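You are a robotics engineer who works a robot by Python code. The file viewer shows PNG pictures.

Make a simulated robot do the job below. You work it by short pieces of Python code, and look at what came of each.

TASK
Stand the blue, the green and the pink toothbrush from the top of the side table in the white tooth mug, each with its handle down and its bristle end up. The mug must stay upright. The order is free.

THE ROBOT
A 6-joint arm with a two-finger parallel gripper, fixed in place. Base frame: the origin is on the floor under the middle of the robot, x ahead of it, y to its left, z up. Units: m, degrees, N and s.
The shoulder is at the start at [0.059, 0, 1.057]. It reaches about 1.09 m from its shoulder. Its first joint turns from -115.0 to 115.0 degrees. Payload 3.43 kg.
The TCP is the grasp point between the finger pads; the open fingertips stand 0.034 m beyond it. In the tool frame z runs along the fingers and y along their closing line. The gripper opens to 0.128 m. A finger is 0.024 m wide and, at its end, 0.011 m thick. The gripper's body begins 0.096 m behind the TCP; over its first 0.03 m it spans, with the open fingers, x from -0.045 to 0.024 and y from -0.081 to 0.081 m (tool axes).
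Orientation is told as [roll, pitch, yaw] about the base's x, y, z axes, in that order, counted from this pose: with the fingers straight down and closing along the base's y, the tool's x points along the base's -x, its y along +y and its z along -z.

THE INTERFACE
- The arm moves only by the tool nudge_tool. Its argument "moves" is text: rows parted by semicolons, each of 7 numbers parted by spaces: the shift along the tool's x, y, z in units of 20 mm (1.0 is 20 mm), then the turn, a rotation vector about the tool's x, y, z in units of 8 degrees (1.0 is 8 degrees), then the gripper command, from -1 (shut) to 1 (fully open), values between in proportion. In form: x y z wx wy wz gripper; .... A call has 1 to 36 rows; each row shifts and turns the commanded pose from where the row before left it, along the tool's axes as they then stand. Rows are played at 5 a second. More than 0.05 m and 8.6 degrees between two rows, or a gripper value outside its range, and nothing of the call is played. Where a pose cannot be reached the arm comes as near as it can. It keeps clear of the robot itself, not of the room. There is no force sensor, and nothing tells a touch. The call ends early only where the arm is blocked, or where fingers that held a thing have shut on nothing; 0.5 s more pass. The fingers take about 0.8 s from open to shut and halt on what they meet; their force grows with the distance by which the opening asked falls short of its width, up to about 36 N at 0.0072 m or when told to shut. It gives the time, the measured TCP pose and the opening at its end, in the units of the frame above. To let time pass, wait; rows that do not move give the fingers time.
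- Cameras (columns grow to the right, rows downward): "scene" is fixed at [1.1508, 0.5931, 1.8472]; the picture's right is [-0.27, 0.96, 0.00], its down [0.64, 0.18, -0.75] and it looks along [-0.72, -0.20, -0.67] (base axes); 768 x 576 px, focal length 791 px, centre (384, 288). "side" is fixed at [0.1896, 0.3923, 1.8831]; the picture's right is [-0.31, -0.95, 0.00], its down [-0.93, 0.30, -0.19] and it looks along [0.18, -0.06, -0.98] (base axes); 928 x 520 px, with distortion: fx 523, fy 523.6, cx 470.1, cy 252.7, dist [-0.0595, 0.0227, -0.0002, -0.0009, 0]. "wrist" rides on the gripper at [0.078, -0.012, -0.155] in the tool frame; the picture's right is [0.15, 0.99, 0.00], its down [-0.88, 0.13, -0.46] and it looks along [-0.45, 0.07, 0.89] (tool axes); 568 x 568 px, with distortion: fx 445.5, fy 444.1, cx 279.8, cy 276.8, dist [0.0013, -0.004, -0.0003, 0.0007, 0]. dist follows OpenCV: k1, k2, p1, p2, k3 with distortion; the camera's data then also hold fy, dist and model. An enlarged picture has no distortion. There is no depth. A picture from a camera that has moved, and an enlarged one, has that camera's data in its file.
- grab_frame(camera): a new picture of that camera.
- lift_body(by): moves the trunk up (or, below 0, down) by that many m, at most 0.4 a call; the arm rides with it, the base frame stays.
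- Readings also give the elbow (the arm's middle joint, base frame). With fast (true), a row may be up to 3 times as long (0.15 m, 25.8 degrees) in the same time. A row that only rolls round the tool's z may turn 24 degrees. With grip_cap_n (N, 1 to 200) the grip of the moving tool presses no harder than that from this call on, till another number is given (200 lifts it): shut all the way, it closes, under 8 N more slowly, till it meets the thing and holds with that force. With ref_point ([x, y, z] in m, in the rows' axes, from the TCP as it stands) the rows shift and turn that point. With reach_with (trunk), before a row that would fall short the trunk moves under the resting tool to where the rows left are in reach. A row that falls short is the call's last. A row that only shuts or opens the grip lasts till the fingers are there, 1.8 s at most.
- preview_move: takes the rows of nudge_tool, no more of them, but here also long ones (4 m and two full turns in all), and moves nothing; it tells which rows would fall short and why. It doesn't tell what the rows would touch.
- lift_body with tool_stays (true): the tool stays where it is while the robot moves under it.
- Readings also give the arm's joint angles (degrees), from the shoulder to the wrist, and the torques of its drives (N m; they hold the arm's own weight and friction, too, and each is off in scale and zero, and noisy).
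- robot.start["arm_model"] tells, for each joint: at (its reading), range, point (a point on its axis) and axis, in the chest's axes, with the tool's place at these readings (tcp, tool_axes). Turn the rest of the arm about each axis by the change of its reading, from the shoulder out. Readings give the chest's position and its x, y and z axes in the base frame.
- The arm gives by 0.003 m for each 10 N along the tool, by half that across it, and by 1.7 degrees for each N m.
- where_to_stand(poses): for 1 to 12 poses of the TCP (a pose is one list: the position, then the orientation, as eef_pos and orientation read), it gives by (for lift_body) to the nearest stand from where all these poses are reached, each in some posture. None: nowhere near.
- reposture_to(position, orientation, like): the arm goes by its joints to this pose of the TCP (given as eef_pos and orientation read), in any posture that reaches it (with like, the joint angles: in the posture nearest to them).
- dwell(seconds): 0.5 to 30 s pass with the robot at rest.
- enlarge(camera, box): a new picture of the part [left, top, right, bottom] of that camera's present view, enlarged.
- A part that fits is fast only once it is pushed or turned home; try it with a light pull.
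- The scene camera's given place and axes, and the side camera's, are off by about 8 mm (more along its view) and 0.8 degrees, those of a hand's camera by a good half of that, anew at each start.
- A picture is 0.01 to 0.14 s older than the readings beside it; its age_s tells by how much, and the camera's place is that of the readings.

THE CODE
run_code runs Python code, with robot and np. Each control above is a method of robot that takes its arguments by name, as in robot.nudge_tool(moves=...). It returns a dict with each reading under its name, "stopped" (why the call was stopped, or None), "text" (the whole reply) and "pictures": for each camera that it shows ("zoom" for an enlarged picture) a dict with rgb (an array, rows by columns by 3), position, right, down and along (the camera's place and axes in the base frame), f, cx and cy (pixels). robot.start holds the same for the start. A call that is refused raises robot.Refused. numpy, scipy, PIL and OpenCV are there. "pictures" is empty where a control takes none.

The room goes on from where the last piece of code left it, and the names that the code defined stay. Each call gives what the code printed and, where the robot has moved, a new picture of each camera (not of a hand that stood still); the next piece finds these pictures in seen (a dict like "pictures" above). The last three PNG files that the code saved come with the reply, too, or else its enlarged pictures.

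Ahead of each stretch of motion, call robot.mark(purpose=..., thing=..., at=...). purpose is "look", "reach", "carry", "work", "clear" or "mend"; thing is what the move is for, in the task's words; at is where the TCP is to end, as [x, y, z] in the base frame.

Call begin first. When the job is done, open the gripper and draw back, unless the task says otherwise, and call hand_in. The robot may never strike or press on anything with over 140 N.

Request:
begin()

```text
The code runs in /workdir/runs/start0.
time: 0.0
eef_pos: [0.5393, 0.1826, 1.251]
orientation: [0.0, 0.0, 0.0]
gripper_width: 0.1279
joint angles: [-20.9, 7.0, 0.0, 84.1, 0.0, 88.9, 20.9]
joint torques: [0.67, -18.41, -0.99, -11.75, -0.09, 0.0, 0.12]
elbow: [0.1441, 0.0338, 1.4679]
trunk travel left (down, up): [-0.572, 0.218]
chest position: [0.0592, -0.0001, 1.0567]
chest axes: [[1.0, 0.0004, 0.0], [-0.0004, 1.0, -0.0001], [0.0, 0.0001, 1.0]]
at 0 s; pictures: scene, wrist, side
```

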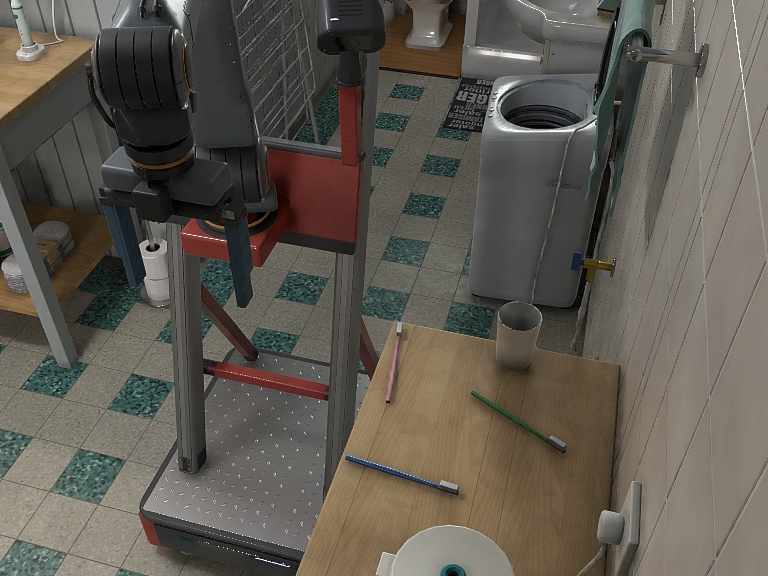

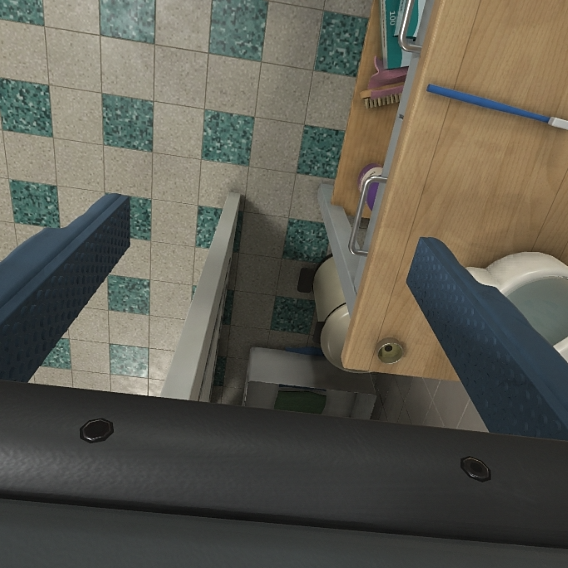

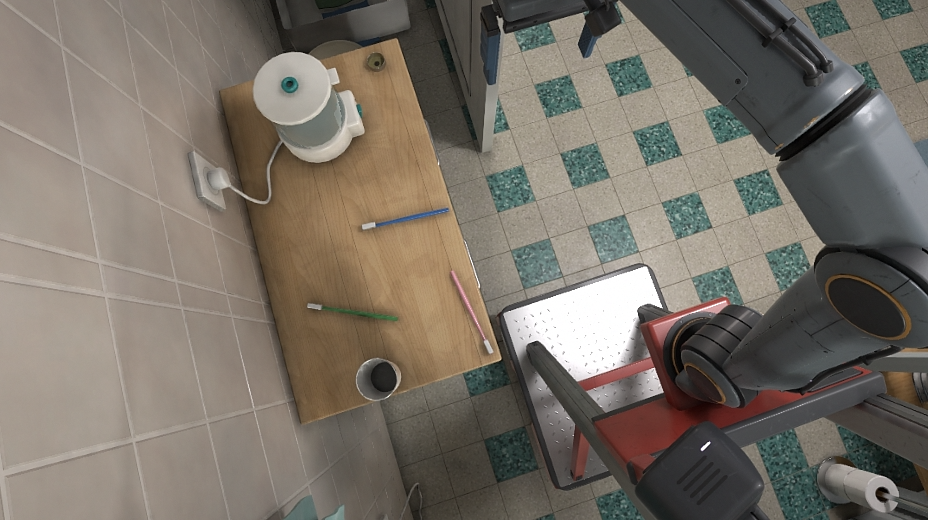

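```python
import json
s=robot.start
for k,v in s.items():
    if k!='pictures': print(k,':',v)
for c,p in s['pictures'].items():
    print(c,{k:v for k,v in p.items() if k!='rgb'})
from PIL import Image
z1=robot.enlarge(camera='scene',box=[330,280,600,520])
z2=robot.enlarge(camera='side',box=[280,180,520,420])
for n,z in (('z1',z1),('z2',z2)):
    p=z['pictures']['zoom'];print({k:v for k,v in p.items() if k!='rgb'},p['rgb'].shape)
```

```text
stopped : None
text : time: 0.0
eef_pos: [0.5393, 0.1826, 1.251]
orientation: [0.0, 0.0, 0.0]
gripper_width: 0.1279
joint angles: [-20.9, 7.0, 0.0, 84.1, 0.0, 88.9, 20.9]
joint torques: [0.67, -18.41, -0.99, -11.75, -0.09, 0.0, 0.12]
elbow: [0.1441, 0.0338, 1.4679]
trunk travel left (down, up): [-0.572, 0.218]
chest position: [0.0592, -0.0001, 1.0567]
chest axes: [[1.0, 0.0004, 0.0], [-0.0004, 1.0, -0.0001], [0.0, 0.0001, 1.0]]
time : 0.0
eef_pos : [0.5393, 0.1826, 1.251]
orientation : [0.0, 0.0, 0.0]
gripper_width : 0.1279
joint angles : [-20.9, 7.0, 0.0, 84.1, 0.0, 88.9, 20.9]
joint torques : [0.67, -18.41, -0.99, -11.75, -0.09, 0.0, 0.12]
elbow : [0.1441, 0.0338, 1.4679]
trunk travel left (down, up) : [-0.572, 0.218]
chest position : [0.0592, -0.0001, 1.0567]
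chest axes : [[1.0, 0.0004, 0.0], [-0.0004, 1.0, -0.0001], [0.0, 0.0001, 1.0]]
arm_model : {'at': [-20.88, 6.98, 0.0, 84.12, 0.0, 88.91, 20.86], 'range': [[-112.0, 112.0], [-18.0, 155.0], [0.0, 0.0], [2.0, 147.0], [-164.0, 164.0], [-115.0, 115.0], [-172.0, 172.0]], 'point': [[0.0, 0.0, -0.0999], [0.0, -0.0001, 0.0001], [0.0143, 0.0054, 0.1252], [0.0857, 0.0326, 0.412], [0.212, 0.0808, 0.4505], [0.4788, 0.1826, 0.445], [0.4788, 0.1826, 0.375]], 'axis': [[0.0, 0.0001, -1.0], [-0.3564, 0.9343, 0.0], [0.0, 0.0, 0.0], [-0.3564, 0.9343, 0.0], [0.9341, 0.3564, -0.0191], [-0.3564, 0.9343, 0.0], [-0.0001, 0.0, -1.0]], 'slides': [False, False, False, False, False, False, False], 'tcp': [0.4788, 0.1826, 0.194], 'tool_axes': [[-1.0, -0.0004, 0.0001], [-0.0004, 1.0, 0.0], [-0.0001, 0.0, -1.0]]}
scene {'position': array([1.1508, 0.5931, 1.8472]), 'right': array([-0.274 ,  0.9617,  0.    ]), 'down': array([ 0.6411,  0.1826, -0.7454]), 'along': array([-0.7169, -0.2042, -0.6666]), 'f': 791.3, 'cx': 384.0, 'cy': 288.0, 'age_s': 0.135}
wrist {'position': array([0.4612, 0.1705, 1.4057]), 'right': array([-0.1468,  0.9892,  0.    ]), 'down': array([0.8799, 0.1306, 0.4568]), 'along': array([ 0.4518,  0.0671, -0.8896]), 'f': 445.5, 'cx': 279.8, 'cy': 276.8, 'fy': 444.1, 'dist': array([ 0.0013, -0.004 , -0.0003,  0.0007,  0.    ]), 'model': 'radial', 'age_s': 0.117}
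side {'position': array([0.1896, 0.3923, 1.8831]), 'right': array([-0.309 , -0.9511,  0.    ]), 'down': array([-0.9333,  0.3033, -0.1922]), 'along': array([ 0.1828, -0.0594, -0.9814]), 'f': 523.0, 'cx': 470.1, 'cy': 252.7, 'fy': 523.6, 'dist': array([-0.0595,  0.0227, -0.0002, -0.0009,  0.    ]), 'model': 'radial', 'age_s': 0.104}
{'position': array([1.1508, 0.5931, 1.8472]), 'right': array([-0.274 ,  0.9617,  0.    ]), 'down': array([ 0.6411,  0.1826, -0.7454]), 'along': array([-0.7169, -0.2042, -0.6666]), 'f': 1899.1, 'cx': 189.6, 'cy': 19.2, 'age_s': 0.135} (576, 768, 3)
{'position': array([0.1896, 0.3923, 1.8831]), 'right': array([-0.309 , -0.9511,  0.    ]), 'down': array([-0.9333,  0.3033, -0.1922]), 'along': array([ 0.1828, -0.0594, -0.9814]), 'f': 1118.5, 'cx': 615.7, 'cy': 156.3, 'age_s': 0.104} (518, 928, 3)
at 0 s; pictures: 002_zoom.png, 003_zoom.png
```

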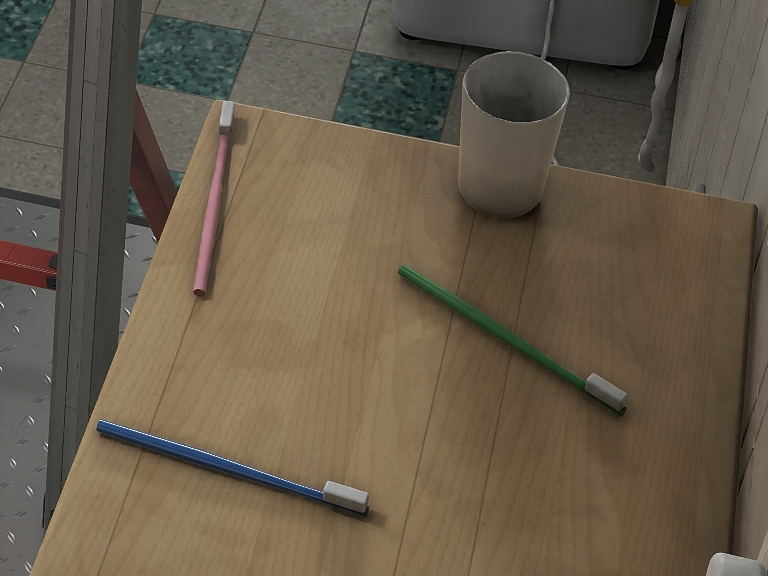

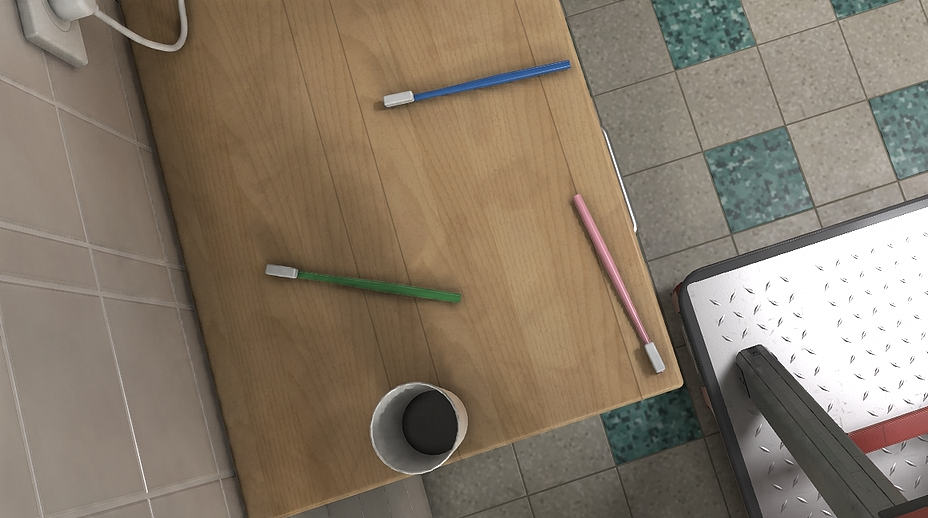

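```python
import cv2
def ray(p,uv):
    u,v=uv
    if 'dist' in p and p.get('dist') is not None:
        K=np.array([[p['f'],0,p['cx']],[0,p.get('fy',p['f']),p['cy']],[0,0,1]])
        x,y=cv2.undistortPoints(np.array([[[u,v]]],float),K,np.array(p['dist'],float))[0,0]
    else:
        x,y=(u-p['cx'])/p['f'],(v-p['cy'])/p['f']
    d=x*np.array(p['right'])+y*np.array(p['down'])+np.array(p['along'])
    return np.array(p['position'],float),d/np.linalg.norm(d)
def tri(*rs):
    A=np.zeros((3,3));b=np.zeros(3)
    for o,d in rs:
        M=np.eye(3)-np.outer(d,d);A+=M;b+=M@o
    X=np.linalg.solve(A,b)
    return X,[np.linalg.norm(np.cross(X-o,d)) for o,d in rs]
def onz(p,uv,z):
    o,d=ray(p,uv);return o+d*(z-o[2])/d[2]
def proj(p,X):
    X=np.atleast_2d(X)-np.array(p['position'])
    c=np.stack([X@np.array(p['right']),X@np.array(p['down']),X@np.array(p['along'])],1)
    K=np.array([[p['f'],0,p['cx']],[0,p.get('fy',p['f']),p['cy']],[0,0,1]])
    return cv2.projectPoints(c,np.zeros(3),np.zeros(3),K,np.array(p.get('dist',np.zeros(5)),float))[0][:,0]
np.set_printoptions(precision=4,suppress=True)
A=z1['pictures']['zoom'];B=z2['pictures']['zoom'];W0=s['pictures']['wrist']
pts={'blue_end':((99,426),(569,64)),'blue_head':((346,491),(398,98)),'green_end':((401,270),(460,298)),'green_head':((607,386),(281,270)),'pink_end':((199,292),(577,197)),'pink_head':((227,113),(655,357)),'corner1':((216,99),(684,385)),'mugtop':((515,87),(416,427))}
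for k,(a,b) in pts.items(): print(k,*tri(ray(A,a),ray(B,b)))
print(tri(ray(A,(99,426)),ray(B,(569,64)),ray(W0,(428,88))))
print(tri(ray(A,(99,426)),ray(W0,(428,88))))
print(tri(ray(B,(569,64)),ray(W0,(428,88))))
S0=s['pictures']['scene'];D0=s['pictures']['side']
print('corner2',tri(ray(S0,(620,365)),ray(D0,(302,423))))
zm1=robot.enlarge(camera='scene',box=[455,285,583,381])['pictures']['zoom']
zm2=robot.enlarge(camera='side',box=[302,335,457,422])['pictures']['zoom']
zb=robot.enlarge(camera='scene',box=[338,425,466,521])['pictures']['zoom']
```

```text
blue_end [0.4774 0.3438 0.8653] [np.float64(0.001397385200022954), np.float64(0.0013973852000230154)]
blue_head [0.4912 0.5042 0.8794] [np.float64(0.0016581351963281653), np.float64(0.001658135196327988)]
green_end [0.2991 0.5022 0.865 ] [np.float64(0.0029531750112040097), np.float64(0.0029531750112040864)]
green_head [0.3707 0.6462 0.8805] [np.float64(0.002554429511820111), np.float64(0.002554429511820462)]
pink_end [0.3545 0.3746 0.8637] [np.float64(0.001753594249609258), np.float64(0.0017535942496092836)]
pink_head [0.1946 0.3517 0.8737] [np.float64(0.0025232740575354003), np.float64(0.0025232740575354797)]
corner1 [0.1629 0.3344 0.8537] [np.float64(0.002027473210447111), np.float64(0.0020274732104471104)]
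mugtop [0.2011 0.5541 0.9599] [np.float64(0.003281175114455413), np.float64(0.0032811751144555335)]
(array([0.4766, 0.3427, 0.8632]), [np.float64(0.0008633033813960432), np.float64(0.0025971201087759384), np.float64(0.0018902794921293598)])
(array([0.4757, 0.3414, 0.8622]), [np.float64(0.00030402541308491353), np.float64(0.0003040254130851322)])
(array([0.4776, 0.3437, 0.8578]), [np.float64(0.0019130812533488773), np.float64(0.0019130812533489517)])
corner2 (array([0.167 , 0.7304, 0.8613]), [np.float64(0.0035034293116611476), np.float64(0.00350342931166092)])
at 0 s; pictures: 004_zoom.png, 005_zoom.png, 006_zoom.png
```

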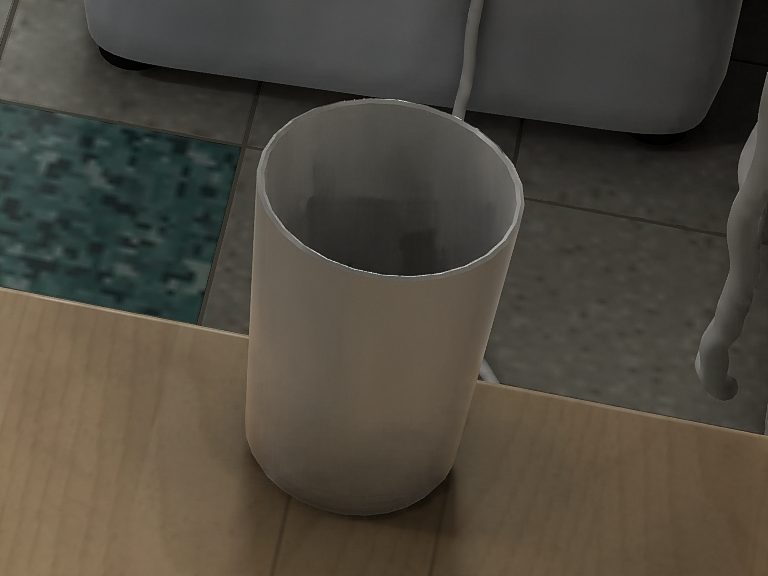

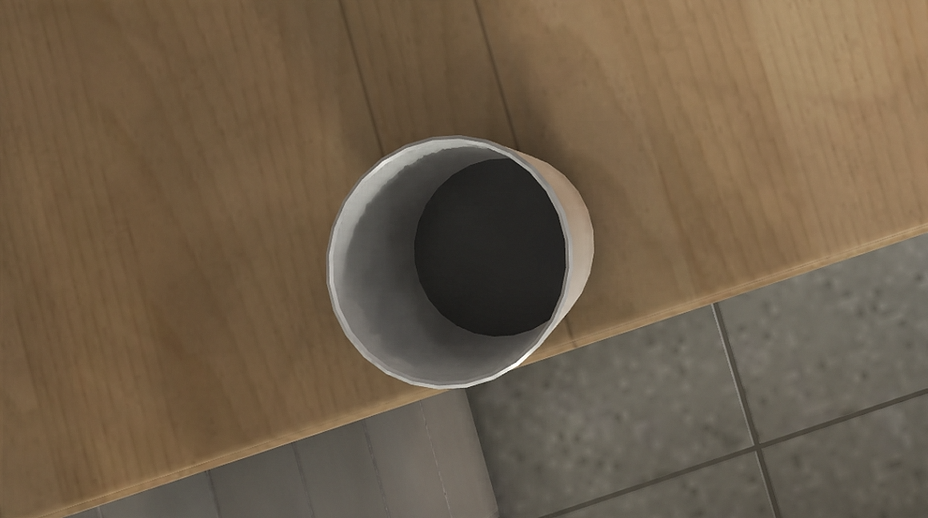

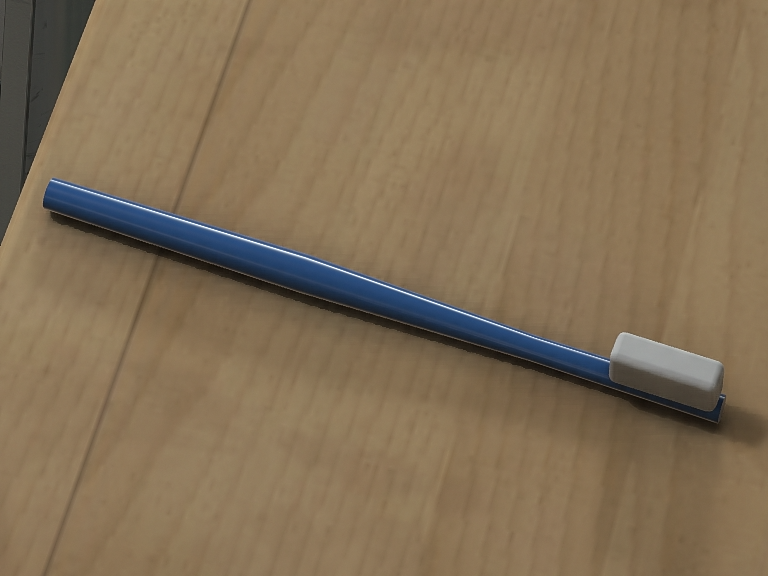

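```python
print('appliance knob',tri(ray(S0,(453,571)),ray(D0,(289,84))))
print('plug',tri(ray(S0,(603,527)),ray(D0,(222,179))))
print('base corner',tri(ray(S0,(140,512)),ray(D0,(645,264))))
print('post R foot',tri(ray(S0,(192,468)),ray(D0,(648,312))))
print('post L foot',onz(D0,(535,348),0.2))
for uv in [(220,90),(398,38),(501,359),(302,423)]: print(onz(D0,uv,0.857))
a=robot.enlarge(camera='wrist',box=[60,160,202,302])['pictures']['zoom']
b=robot.enlarge(camera='wrist',box=[370,200,512,342])['pictures']['zoom']
c=robot.enlarge(camera='scene',box=[90,180,282,324])['pictures']['zoom']
fz=(a,b,c)
for p in fz: print({k:v for k,v in p.items() if k!='rgb'})
```

```text
appliance knob (array([0.7209, 0.5476, 1.0632]), [np.float64(0.0007156007029687025), np.float64(0.0007156007029685556)])
plug (array([0.603 , 0.7036, 1.0339]), [np.float64(0.0037460419167371123), np.float64(0.0037460419167372385)])
base corner (array([ 0.2916, -0.2583,  0.1753]), [np.float64(0.003713887513181871), np.float64(0.0037138875131817765)])
post R foot (array([ 0.1382, -0.2045,  0.1692]), [np.float64(0.002693179057442256), np.float64(0.0026931790574424566)])
post L foot [0.1464 0.1895 0.2   ]
[0.8892 0.7344 0.857 ]
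[0.8864 0.3323 0.857 ]
[0.1639 0.338  0.857 ]
[0.1662 0.7355 0.857 ]
{'position': array([0.4612, 0.1705, 1.4057]), 'right': array([-0.1468,  0.9892,  0.    ]), 'down': array([0.8799, 0.1306, 0.4568]), 'along': array([ 0.4518,  0.0671, -0.8896]), 'f': 1775.7, 'cx': 877.4, 'cy': 466.8, 'age_s': 0.117}
{'position': array([0.4612, 0.1705, 1.4057]), 'right': array([-0.1468,  0.9892,  0.    ]), 'down': array([0.8799, 0.1306, 0.4568]), 'along': array([ 0.4518,  0.0671, -0.8896]), 'f': 1776.8, 'cx': -358.4, 'cy': 307.0, 'age_s': 0.117}
{'position': array([1.1508, 0.5931, 1.8472]), 'right': array([-0.274 ,  0.9617,  0.    ]), 'down': array([ 0.6411,  0.1826, -0.7454]), 'along': array([-0.7169, -0.2042, -0.6666]), 'f': 3165.1, 'cx': 1176.0, 'cy': 432.0, 'age_s': 0.135}
at 0 s; pictures: 007_zoom.png, 008_zoom.png, 009_zoom.png
```

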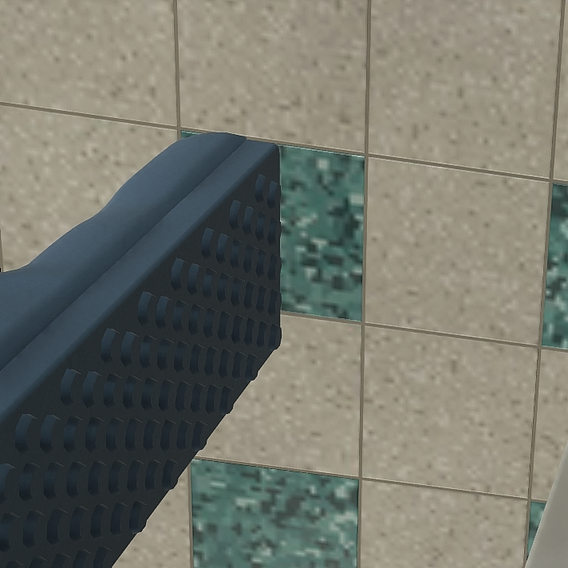

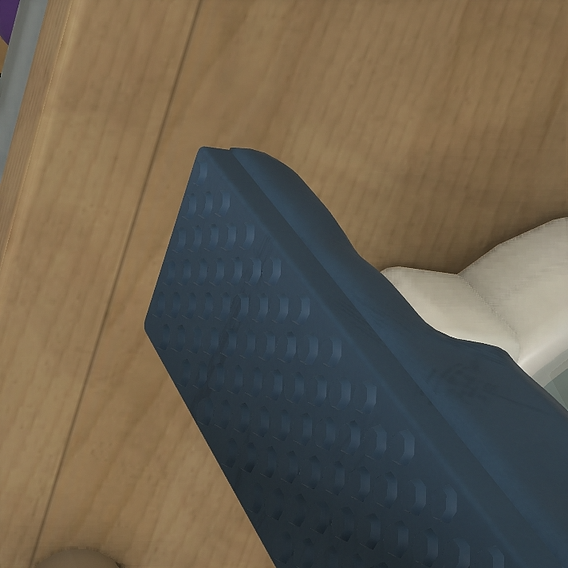

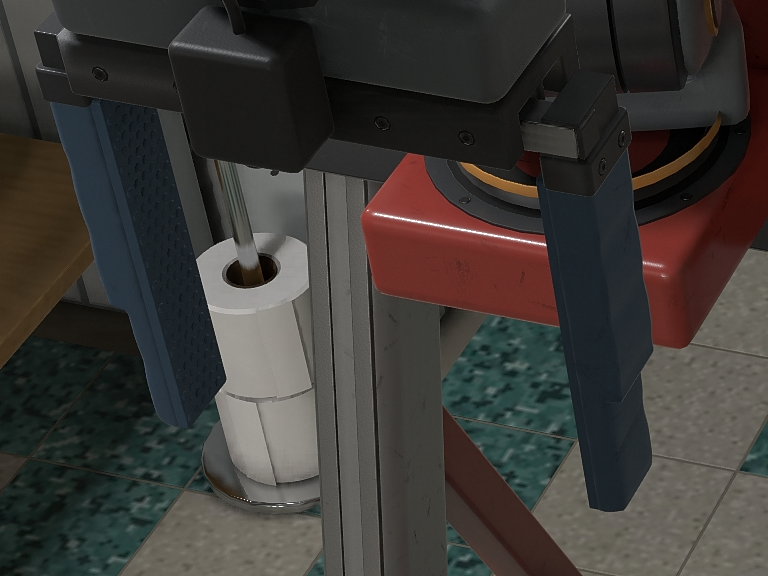

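```python
from scipy.spatial.transform import Rotation as Ro, Slerp
from scipy.optimize import least_squares
R0=np.diag([-1.,1,-1])
def Rof(o): return Ro.from_euler('xyz',o,degrees=True).as_matrix()@R0
def oof(R): return Ro.from_matrix(R@R0.T).as_euler('xyz',degrees=True)
P=np.array(s['eef_pos']);R=Rof(s['orientation'])
cor=np.array([[0.012,-0.064,0.034],[-0.012,-0.064,0.034],[0.012,0.064,0.034],[-0.012,0.064,0.034]])
cw=P+cor@R.T
print(proj(fz[0],cw[:2]),proj(fz[1],cw[2:]),proj(fz[2],cw),proj(D0,cw))
print('head led',tri(ray(S0,(358,18)),ray(D0,(706,446))))
am=s['arm_model']
idx=[0,1,3,4,5,6]
def fk(q,chest=np.array([0.0592,0,1.0567]),allp=False):
    T=np.eye(4);pts=[]
    for i in range(7):
        ax=np.array(am['axis'][i]);p=np.array(am['point'][i])
        pts.append(T[:3,:3]@p+T[:3,3]+chest)
        if i==2: continue
        Rr=Ro.from_rotvec(ax/np.linalg.norm(ax)*np.radians(q[i]-am['at'][i])).as_matrix()
        M=np.eye(4);M[:3,:3]=Rr;M[:3,3]=p-Rr@p
        T=T@M
    p=T[:3,:3]@np.array(am['tcp'])+T[:3,3]+chest
    Rt=T[:3,:3]@np.array(am['tool_axes']).T
    return (p,Rt,np.array(pts)) if allp else (p,Rt)
lo=np.array([am['range'][i][0] for i in idx]);hi=np.array([am['range'][i][1] for i in idx])
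def ik(p,R,q0,chest=np.array([0.0592,0,1.0567])):
    def f(x):
        q=np.zeros(7);q[idx]=x
        pp,RR=fk(q,chest)
        return np.r_[(pp-p),0.3*Ro.from_matrix(RR@R.T).as_rotvec()]
    r=least_squares(f,np.clip(np.array(q0)[idx],lo+.01,hi-.01),bounds=(lo,hi))
    q=np.zeros(7);q[idx]=r.x
    return q,np.linalg.norm(r.fun)
print(fk(s['joint angles'],allp=True))
c=robot.enlarge(camera='side',box=[460,0,645,104])['pictures']['zoom'];fzs=c
print(proj(c,cw))
d=robot.enlarge(camera='side',box=[480,260,928,520])['pictures']['zoom']
e=robot.enlarge(camera='scene',box=[50,0,450,300])['pictures']['zoom']
```

```text
[[319.3844 148.5444]
 [318.3825 348.2079]] [[216.0147 148.4658]
 [157.57   332.1077]] [[238.6309 377.435 ]
 [199.6121 427.8811]
 [627.949  454.7952]
 [595.0983 508.1194]] [[580.3471  61.3446]
 [574.379   46.8868]
 [494.6253  86.3938]
 [489.1574  71.5656]]
head led (array([0.0318, 0.2168, 1.3529]), [np.float64(0.016389911620393334), np.float64(0.016389911620393265)])
(array([0.5381, 0.1828, 1.2507]), array([[-1.    , -0.0001,  0.0001],
       [-0.0001,  1.    ,  0.0001],
       [-0.0001,  0.0001, -1.    ]]), array([[ 0.0592,  0.    ,  0.9568],
       [ 0.0592, -0.0001,  1.0568],
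       [ 0.0735,  0.0054,  1.1819],
       [ 0.145 ,  0.0327,  1.4687],
       [ 0.2713,  0.0809,  1.5072],
       [ 0.5381,  0.1828,  1.5017],
       [ 0.5381,  0.1828,  1.4317]]))
[[595.0661 307.6635]
 [566.587  236.8019]
 [178.6499 432.5157]
 [152.3814 360.1627]]
at 0 s; pictures: 010_zoom.png, 011_zoom.png, 012_zoom.png
```

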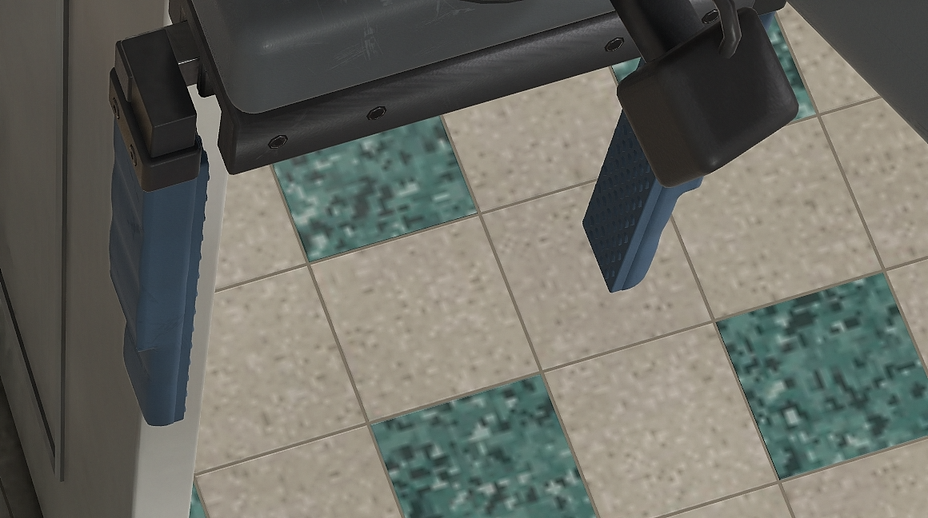

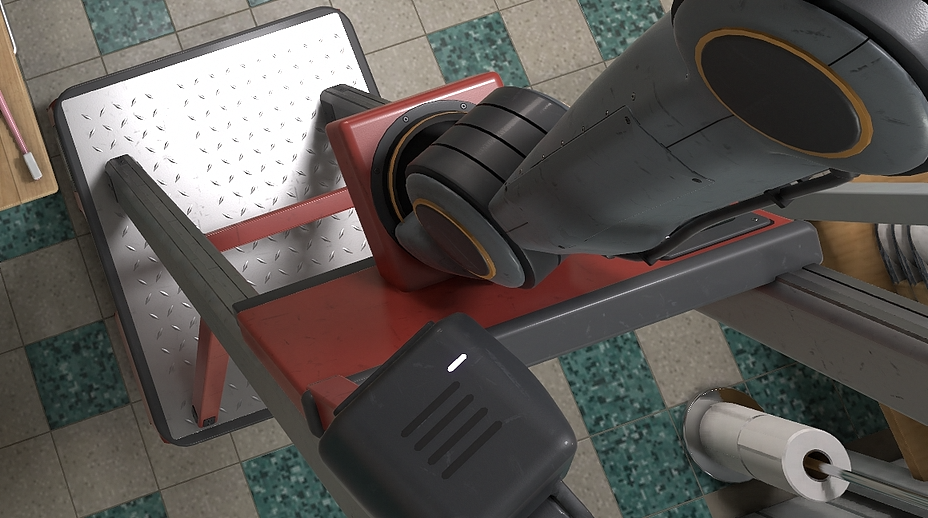

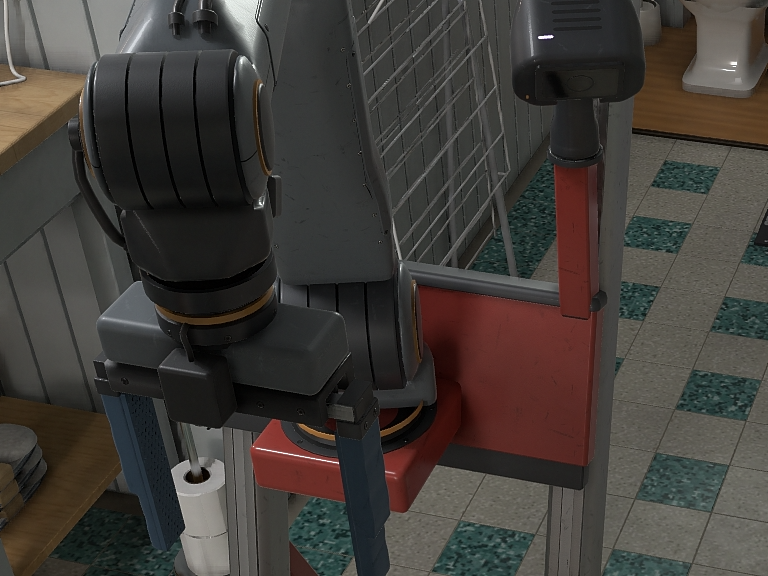

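```python
ZS={};ZD={}
ZS['blue']=zb
ZS['green']=robot.enlarge(camera='scene',box=[455,375,583,471])['pictures']['zoom']
ZS['pink']=robot.enlarge(camera='scene',box=[335,314,463,410])['pictures']['zoom']
ZD['blue']=robot.enlarge(camera='side',box=[328,175,483,262])['pictures']['zoom']
ZD['green']=robot.enlarge(camera='side',box=[275,270,430,357])['pictures']['zoom']
ZD['pink']=robot.enlarge(camera='side',box=[385,265,565,366])['pictures']['zoom']
zw=robot.enlarge(camera='wrist',box=[408,30,568,190])['pictures']['zoom']
Image.fromarray(np.hstack([ZS['green']['rgb'],ZS['pink']['rgb']])).save('a.png')
print([ZD[k]['rgb'].shape for k in ZD])
Image.fromarray(np.vstack([ZD[k]['rgb'] for k in ZD])).save('b.png')
Image.fromarray(zw['rgb']).save('c.png')
```

```text
[(518, 928, 3), (518, 928, 3), (518, 928, 3)]
at 0 s; pictures: a.png, b.png, c.png
```

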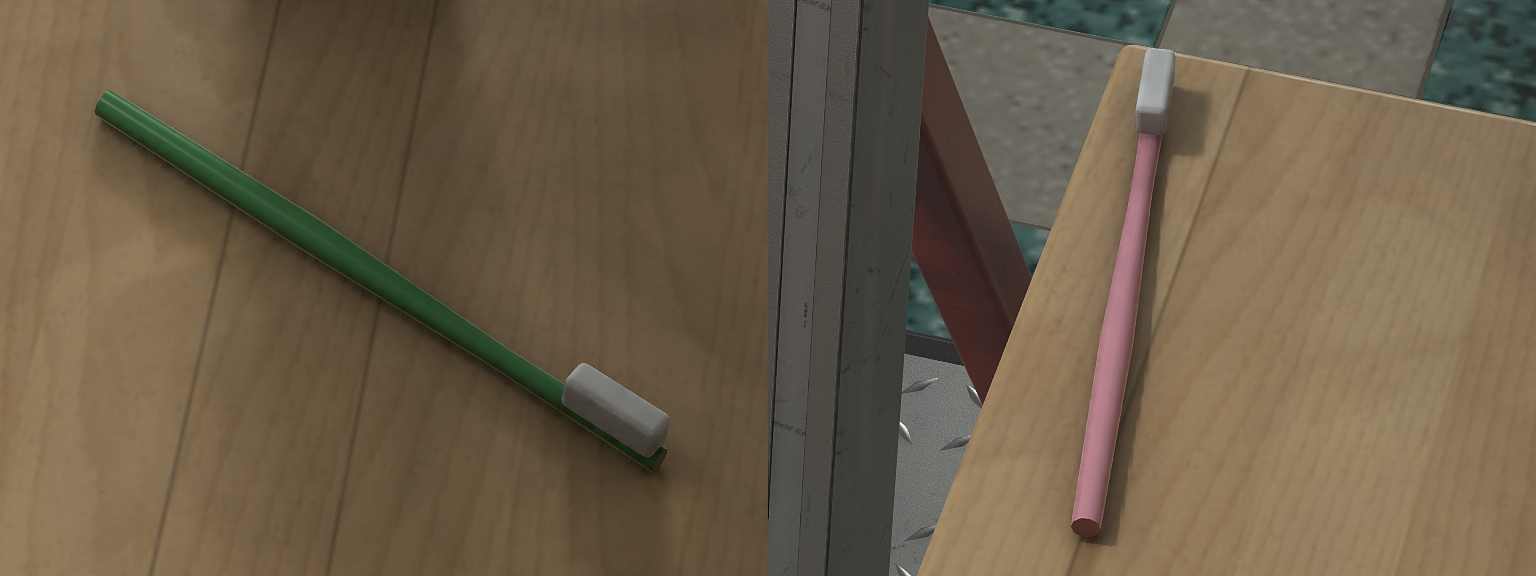

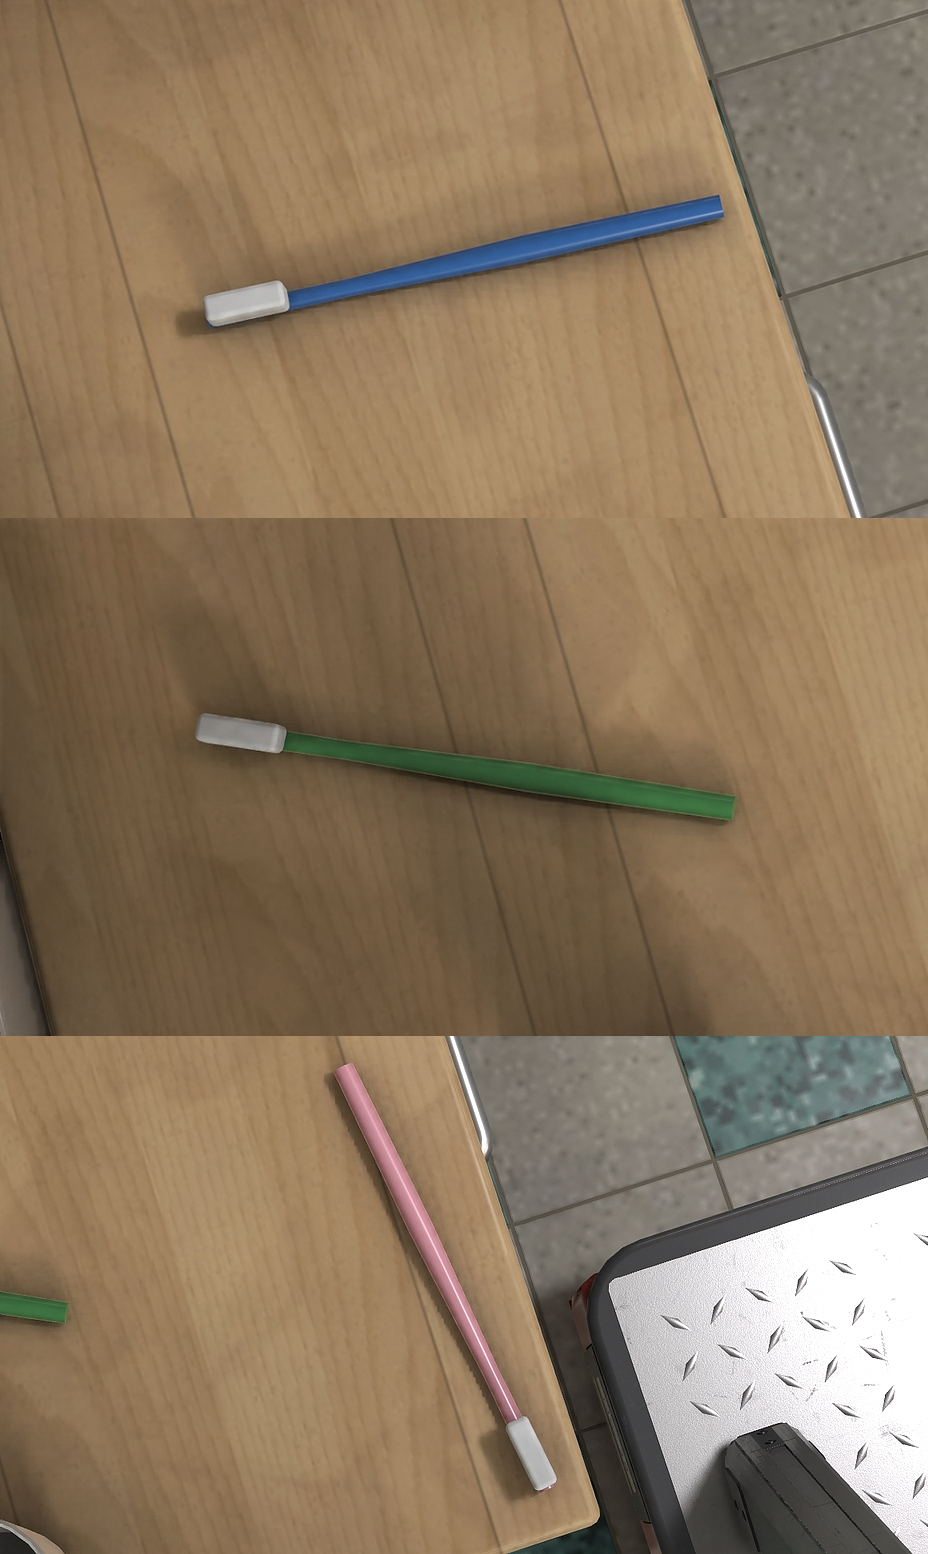

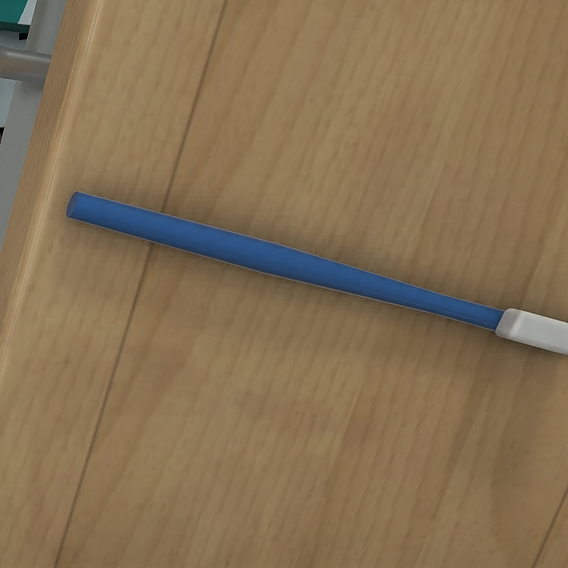

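```python
Z=np.array([0,0,1.])
def unit(v): v=np.array(v,float);return v/np.linalg.norm(v)
def hdir(az): return np.array([np.cos(np.radians(az)),np.sin(np.radians(az)),0])
def Rxz(x,z):
    x=unit(x);z=unit(z-x*(x@z));return np.stack([x,np.cross(z,x),z],1)
def rows_from(P0,Rr0,poses):
    out=[];p=P0.copy();R=Rr0.copy()
    for (pp,RR,g) in poses:
        d=R.T@(pp-p)/0.02;w=np.degrees(Ro.from_matrix(R.T@RR).as_rotvec())/8
        out.append(np.r_[d,w,g]);p,R=pp,RR
    return np.array(out)
def txt(rows): return '; '.join(' '.join('%.4f'%v for v in r) for r in rows)
def gcmd(w): return float(np.clip(2*w/0.128-1,-1,1))
def trap(t,a=0.2):
    t=np.clip(t,0,1);v=1/(1-a)
    return np.where(t<a,v*t*t/(2*a),np.where(t>1-a,1-v*(1-t)**2/(2*a),v*(t-a/2)))
def bez(C,u):
    C=[np.array(c,float) for c in C]
    while len(C)>1: C=[a*(1-u)+b*u for a,b in zip(C[:-1],C[1:])]
    return C[0]
def slerp(Ra,Rb,u): return Ra@Ro.from_rotvec(Ro.from_matrix(Ra.T@Rb).as_rotvec()*u).as_matrix()
def stats(rows): print(len(rows),'rows; max step',np.linalg.norm(rows[:,:3],axis=1).max()*0.02,'max turn',np.linalg.norm(rows[:,3:6],axis=1).max()*8)
def show(r): print({k:r[k] for k in ('stopped','time','eef_pos','orientation','gripper_width','joint angles','joint torques','chest position')})
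ZT=0.857
br={'blue':((0.4766,0.3427),(0.4905,0.503)),'green':((0.2991,0.5022),(0.3707,0.6462)),'pink':((0.3545,0.3746),(0.1946,0.3517))}
SG=0.126
def pickpose(k,h=0.0015):
    e=np.r_[br[k][0],0];a=unit(np.r_[br[k][1],0]-e)
    p=e+a*SG;p[2]=ZT+0.034+h
    return p,Rxz(-a,-Z)
for k in br:
    p,R=pickpose(k);print(k,p,oof(R),ik(p,R,[-55,30,0,110,0,40,-40]))
for az in (110,130,150,170):
  for ph in (0,20):
    a=np.cos(np.radians(ph))*Z+np.sin(np.radians(ph))*hdir(az)
    R=Rxz(-a,hdir(az));p=np.array([0.2,0.554,0.99])-0.029*R[:,2]
    print(az,ph,p,oof(R),ik(p,R,[-55,30,0,130,60,60,-90]))
CP=np.array(s['eef_pos']);CR=Rof(s['orientation'])
p1,R1=pickpose('blue',0.045)
N=15;poses=[]
for i in range(1,N+1):
    u=float(trap(i/N,0.22))
    poses.append((bez([CP,CP+(p1-CP)*[0.5,0.5,0.15],p1+[0,0,0.12],p1],u),slerp(CR,R1,float(trap(i/(N-1),0.2))),gcmd(0.128+(0.045-0.128)*min(1,i/10))))
rows=rows_from(CP,CR,poses);stats(rows)
print(robot.preview_move(moves=txt(rows))['text'])
```

```text
blue [0.4875 0.4682 0.8925] [ 0.      0.     85.0441] (array([-47.5537,  36.0061,   0.    ,  92.4368,  -0.0007,  51.5639,
       -37.4871]), np.float64(1.4149448239703297e-14))
green [0.3552 0.615  0.8925] [ 0.      0.     63.5624] (array([-64.3024,  41.7938,   0.    ,  81.9462,   0.001 ,  56.2678,
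         0.7423]), np.float64(5.740551938559185e-11))
pink [0.2298 0.3567 0.8925] [   0.        0.     -171.8498] (array([ -64.4482,   10.7209,    0.    ,  133.8312,    0.0014,   35.4557,
       -123.7002]), np.float64(2.4827951153114936e-13))
solution.py:74: UserWarning: Gimbal lock detected. Setting third angle to zero since it is not possible to uniquely determine all angles.
110 0 [0.2099 0.5267 0.99  ] [110. -90.   0.] (array([ -50.881 ,   31.348 ,    0.    ,  137.5188,  120.4018,   84.3054,
       -170.4087]), np.float64(1.2416942519660286e-09))
110 20 [0.2093 0.5284 0.9999] [ -0. -70. 110.] (array([ -53.0433,   17.2466,    0.    ,  136.89  ,  111.5963,   57.902 ,
       -154.422 ]), np.float64(3.1472417491448035e-12))
130 0 [0.2186 0.5318 0.99  ] [130. -90.   0.] (array([ -46.6247,   36.5535,    0.    ,  123.1831,   96.2163,   87.7057,
       -159.8547]), np.float64(4.054288783653691e-11))
130 20 [0.2175 0.5331 0.9999] [  0. -70. 130.] (array([ -48.6719,   24.7518,    0.    ,  123.4463,   86.3122,   68.5684,
       -145.9608]), np.float64(6.39710557408029e-10))
150 0 [0.2251 0.5395 0.99  ] [150. -90.   0.] (array([ -47.206 ,   43.488 ,    0.    ,  106.5422,   78.87  ,   96.349 ,
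       -150.6428]), np.float64(8.012998208942835e-10))
150 20 [0.2236 0.5404 0.9999] [ -0. -70. 150.] (array([ -48.8885,   33.1677,    0.    ,  107.7638,   68.8787,   81.2909,
       -141.2627]), np.float64(5.347714361254616e-12))
170 0 [0.2286 0.549  0.99  ] [170. -90.   0.] (array([ -50.5039,   51.5114,    0.    ,   88.6396,   66.5252,  108.3902,
       -143.997 ]), np.float64(1.1762950891057754e-09))
170 20 [0.2268 0.5493 0.9999] [  0. -70. 170.] (array([ -51.8057,   41.9565,    0.    ,   90.9732,   56.277 ,   95.2868,
       -139.5967]), np.float64(5.65671801731708e-13))
15 rows; max step 0.04183066050803726 max turn 7.5932268688742885
every row is in reach
at 0 s; pictures: scene, wrist, side
```

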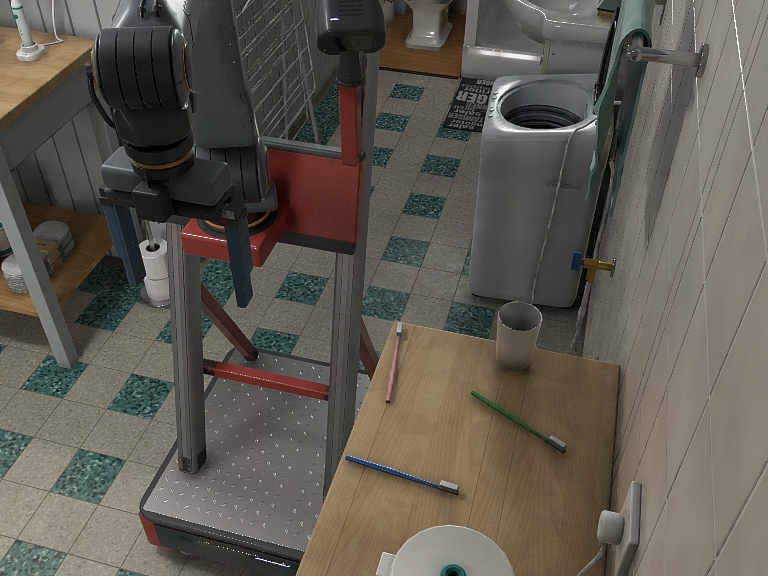

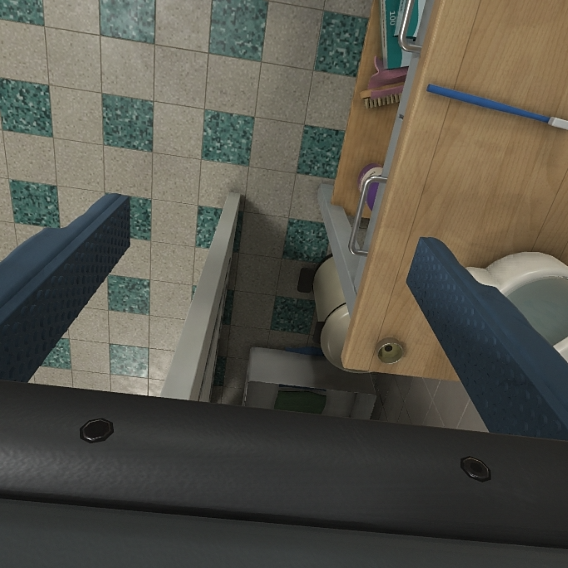

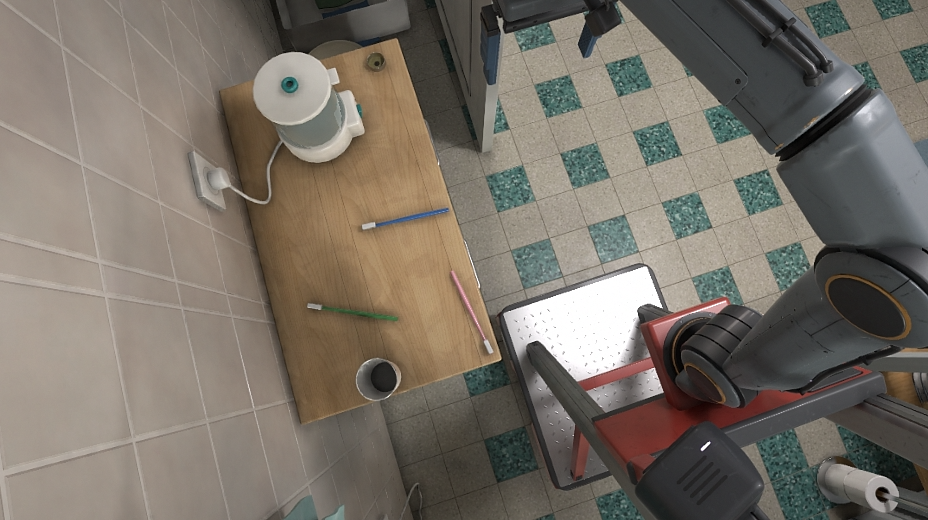

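```python
import warnings;warnings.filterwarnings('ignore')
robot.mark(purpose='reach',thing='blue toothbrush',at=[float(v) for v in pickpose('blue')[0]])
r=robot.nudge_tool(moves=txt(rows));show(r);r1=r
CP,CR=poses[-1][:2];print(CP,oof(CR))
```

```text
{'stopped': None, 'time': 3.4, 'eef_pos': [0.4844, 0.4676, 0.9347], 'orientation': [0.0, 0.1, 85.0], 'gripper_width': 0.0451, 'joint angles': [-47.7, 32.9, 0.0, 91.2, 0.0, 56.1, -37.4], 'joint torques': [0.15, -31.0, -1.11, -10.14, -0.04, -0.08, 0.08], 'chest position': [0.0592, -0.0001, 1.0567]}
[0.4875 0.4682 0.936 ] [ 0.      0.     85.0441]
at 4 s; pictures: scene, wrist, side
```

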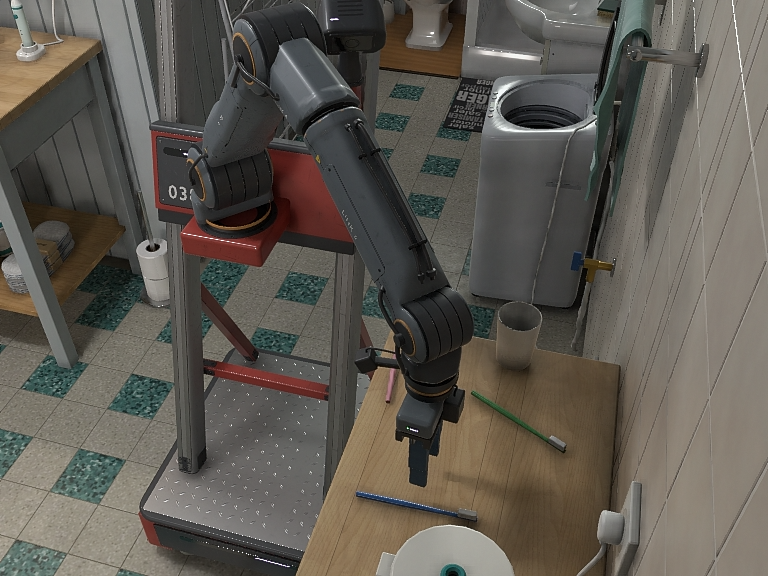

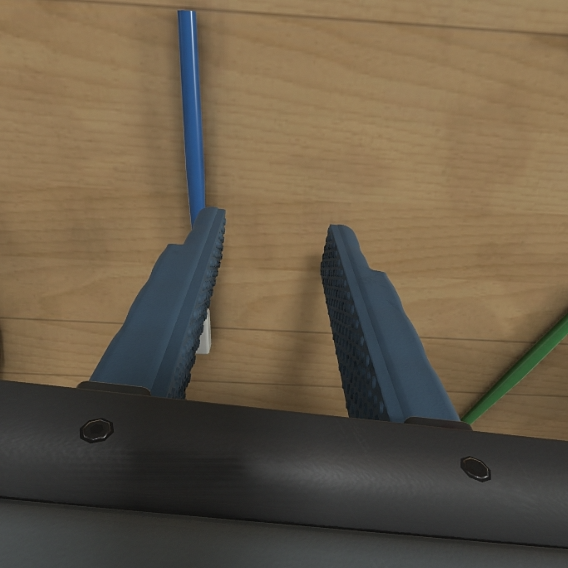

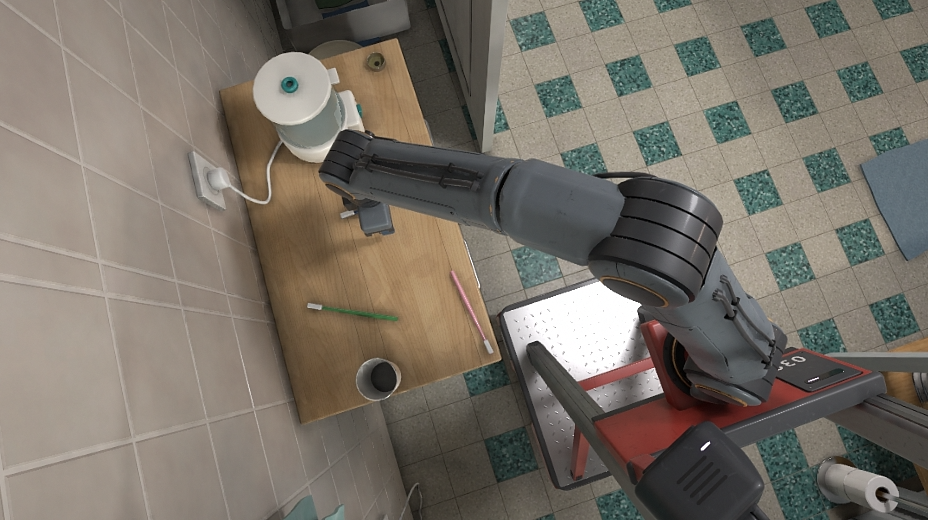

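```python
print(fk(r['joint angles'])[0]);print(r['text'])
seen1=dict(seen)
W1=robot.enlarge(camera='wrist',box=[0,0,568,568])['pictures']['zoom']
W1a=robot.enlarge(camera='wrist',box=[170,170,370,370])['pictures']['zoom']
S1=robot.enlarge(camera='scene',box=[350,440,484,540])['pictures']['zoom']
D1=robot.enlarge(camera='side',box=[290,170,445,257])['pictures']['zoom']
for p in (seen['wrist'],W1,W1a,S1,D1): print({k:v for k,v in p.items() if k!='rgb'})
```

```text
[0.4849 0.4678 0.9347]
time: 3.4
eef_pos: [0.4844, 0.4676, 0.9347]
orientation: [0.0, 0.1, 85.0]
gripper_width: 0.0451
joint angles: [-47.7, 32.9, 0.0, 91.2, 0.0, 56.1, -37.4]
joint torques: [0.15, -31.0, -1.11, -10.14, -0.04, -0.08, 0.08]
elbow: [0.2335, 0.1946, 1.3883]
joints allow a turn about the tool's z of: [210.0, -130.0]
trunk travel left (down, up): [-0.572, 0.218]
chest position: [0.0592, -0.0001, 1.0567]
chest axes: [[1.0, 0.0, 0.0], [0.0, 1.0, -0.0001], [0.0, 0.0001, 1.0]]
{'position': array([0.4896, 0.3897, 1.089 ]), 'right': array([-0.9982, -0.0614,  0.0026]), 'down': array([-0.0535,  0.8895,  0.4538]), 'along': array([-0.0302,  0.4528, -0.8911]), 'f': 445.5, 'cx': 279.8, 'cy': 276.8, 'fy': 444.1, 'dist': array([ 0.0013, -0.004 , -0.0003,  0.0007,  0.    ]), 'model': 'radial', 'age_s': 0.127}
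{'position': array([0.4896, 0.3897, 1.089 ]), 'right': array([-0.9982, -0.0613,  0.0025]), 'down': array([-0.0534,  0.8895,  0.4539]), 'along': array([-0.0301,  0.4528, -0.8911]), 'f': 443.0, 'cx': 280.2, 'cy': 276.5, 'age_s': 0.126}
{'position': array([0.4896, 0.3897, 1.089 ]), 'right': array([-0.9982, -0.0613,  0.0025]), 'down': array([-0.0534,  0.8895,  0.4539]), 'along': array([-0.0301,  0.4528, -0.8911]), 'f': 1261.3, 'cx': 311.8, 'cy': 303.0, 'age_s': 0.126}
{'position': array([1.1508, 0.5931, 1.8472]), 'right': array([-0.274 ,  0.9617,  0.    ]), 'down': array([ 0.6411,  0.1826, -0.7454]), 'along': array([-0.7169, -0.2042, -0.6666]), 'f': 4535.1, 'cx': 194.9, 'cy': -869.7, 'age_s': 0.11}
{'position': array([0.1896, 0.3923, 1.8831]), 'right': array([-0.309 , -0.9511,  0.    ]), 'down': array([-0.9333,  0.3033, -0.1922]), 'along': array([ 0.1828, -0.0594, -0.9814]), 'f': 3097.2, 'cx': 1075.3, 'cy': 492.6, 'age_s': 0.113}
at 4 s; pictures: 024_zoom.png, 025_zoom.png, 026_zoom.png
```

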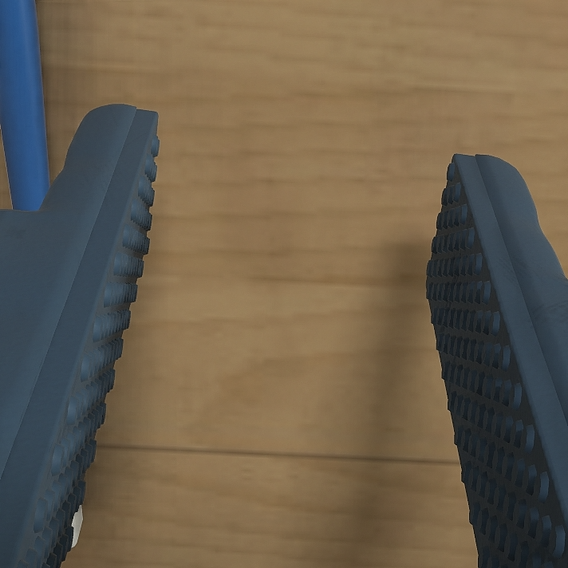

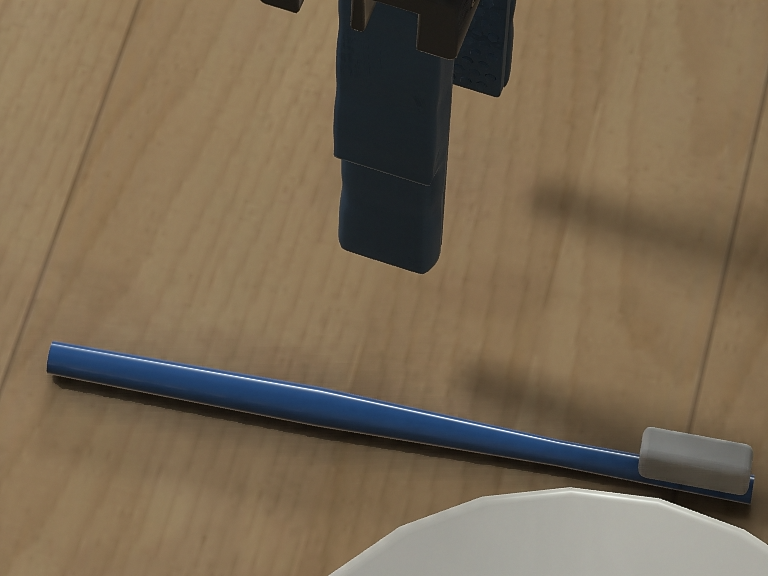

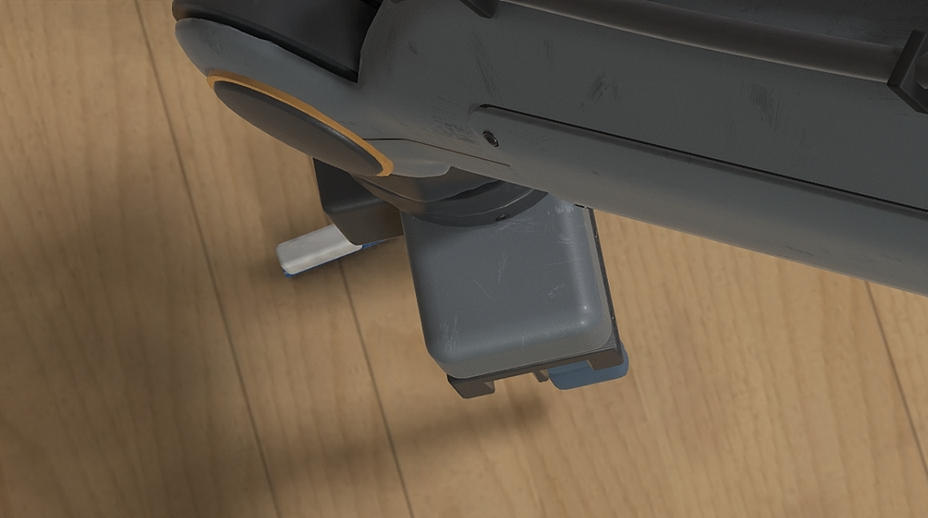

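```python
def ortho(p,x0,x1,y0,y1,z,res):
    xs=np.arange(x0,x1,res);ys=np.arange(y0,y1,res)
    X,Y=np.meshgrid(xs,ys,indexing='ij')
    Pw=np.stack([X.ravel(),Y.ravel(),np.full(X.size,z)],1)-p['position']
    c=np.stack([Pw@p['right'],Pw@p['down'],Pw@p['along']],1)
    x=c[:,0]/c[:,2];y=c[:,1]/c[:,2]
    if 'dist' in p:
        k1,k2,p1_,p2_,k3=p['dist'];r2=x*x+y*y;rad=1+k1*r2+k2*r2*r2
        x,y=x*rad+2*p1_*x*y+p2_*(r2+2*x*x),y*rad+p1_*(r2+2*y*y)+2*p2_*x*y
    u=(p['f']*x+p['cx']).reshape(X.shape).astype(np.float32);v=(p.get('fy',p['f'])*y+p['cy']).reshape(X.shape).astype(np.float32)
    return cv2.remap(p['rgb'],u,v,cv2.INTER_LINEAR)
box=(0.33,0.66,0.33,0.56)
views={'W1':W1,'zw':zw,'Sb':ZS['blue'],'S1':S1,'Db':ZD['blue'],'fz1':fz[1]}
O={k:ortho(p,*box,0.857,0.0005) for k,p in views.items()}
ims=list(O.values())
Image.fromarray(np.vstack([np.hstack(ims[:3]),np.hstack(ims[3:])])).save('a.png')
fb=(-0.9,1.5,-1.2,0.6)
Of=[ortho(p,*fb,0,0.004) for p in (seen1['scene'],seen1['side'],W0)]
Image.fromarray(np.hstack(Of)).save('b.png')
```

```text
at 4 s; pictures: a.png, b.png
```

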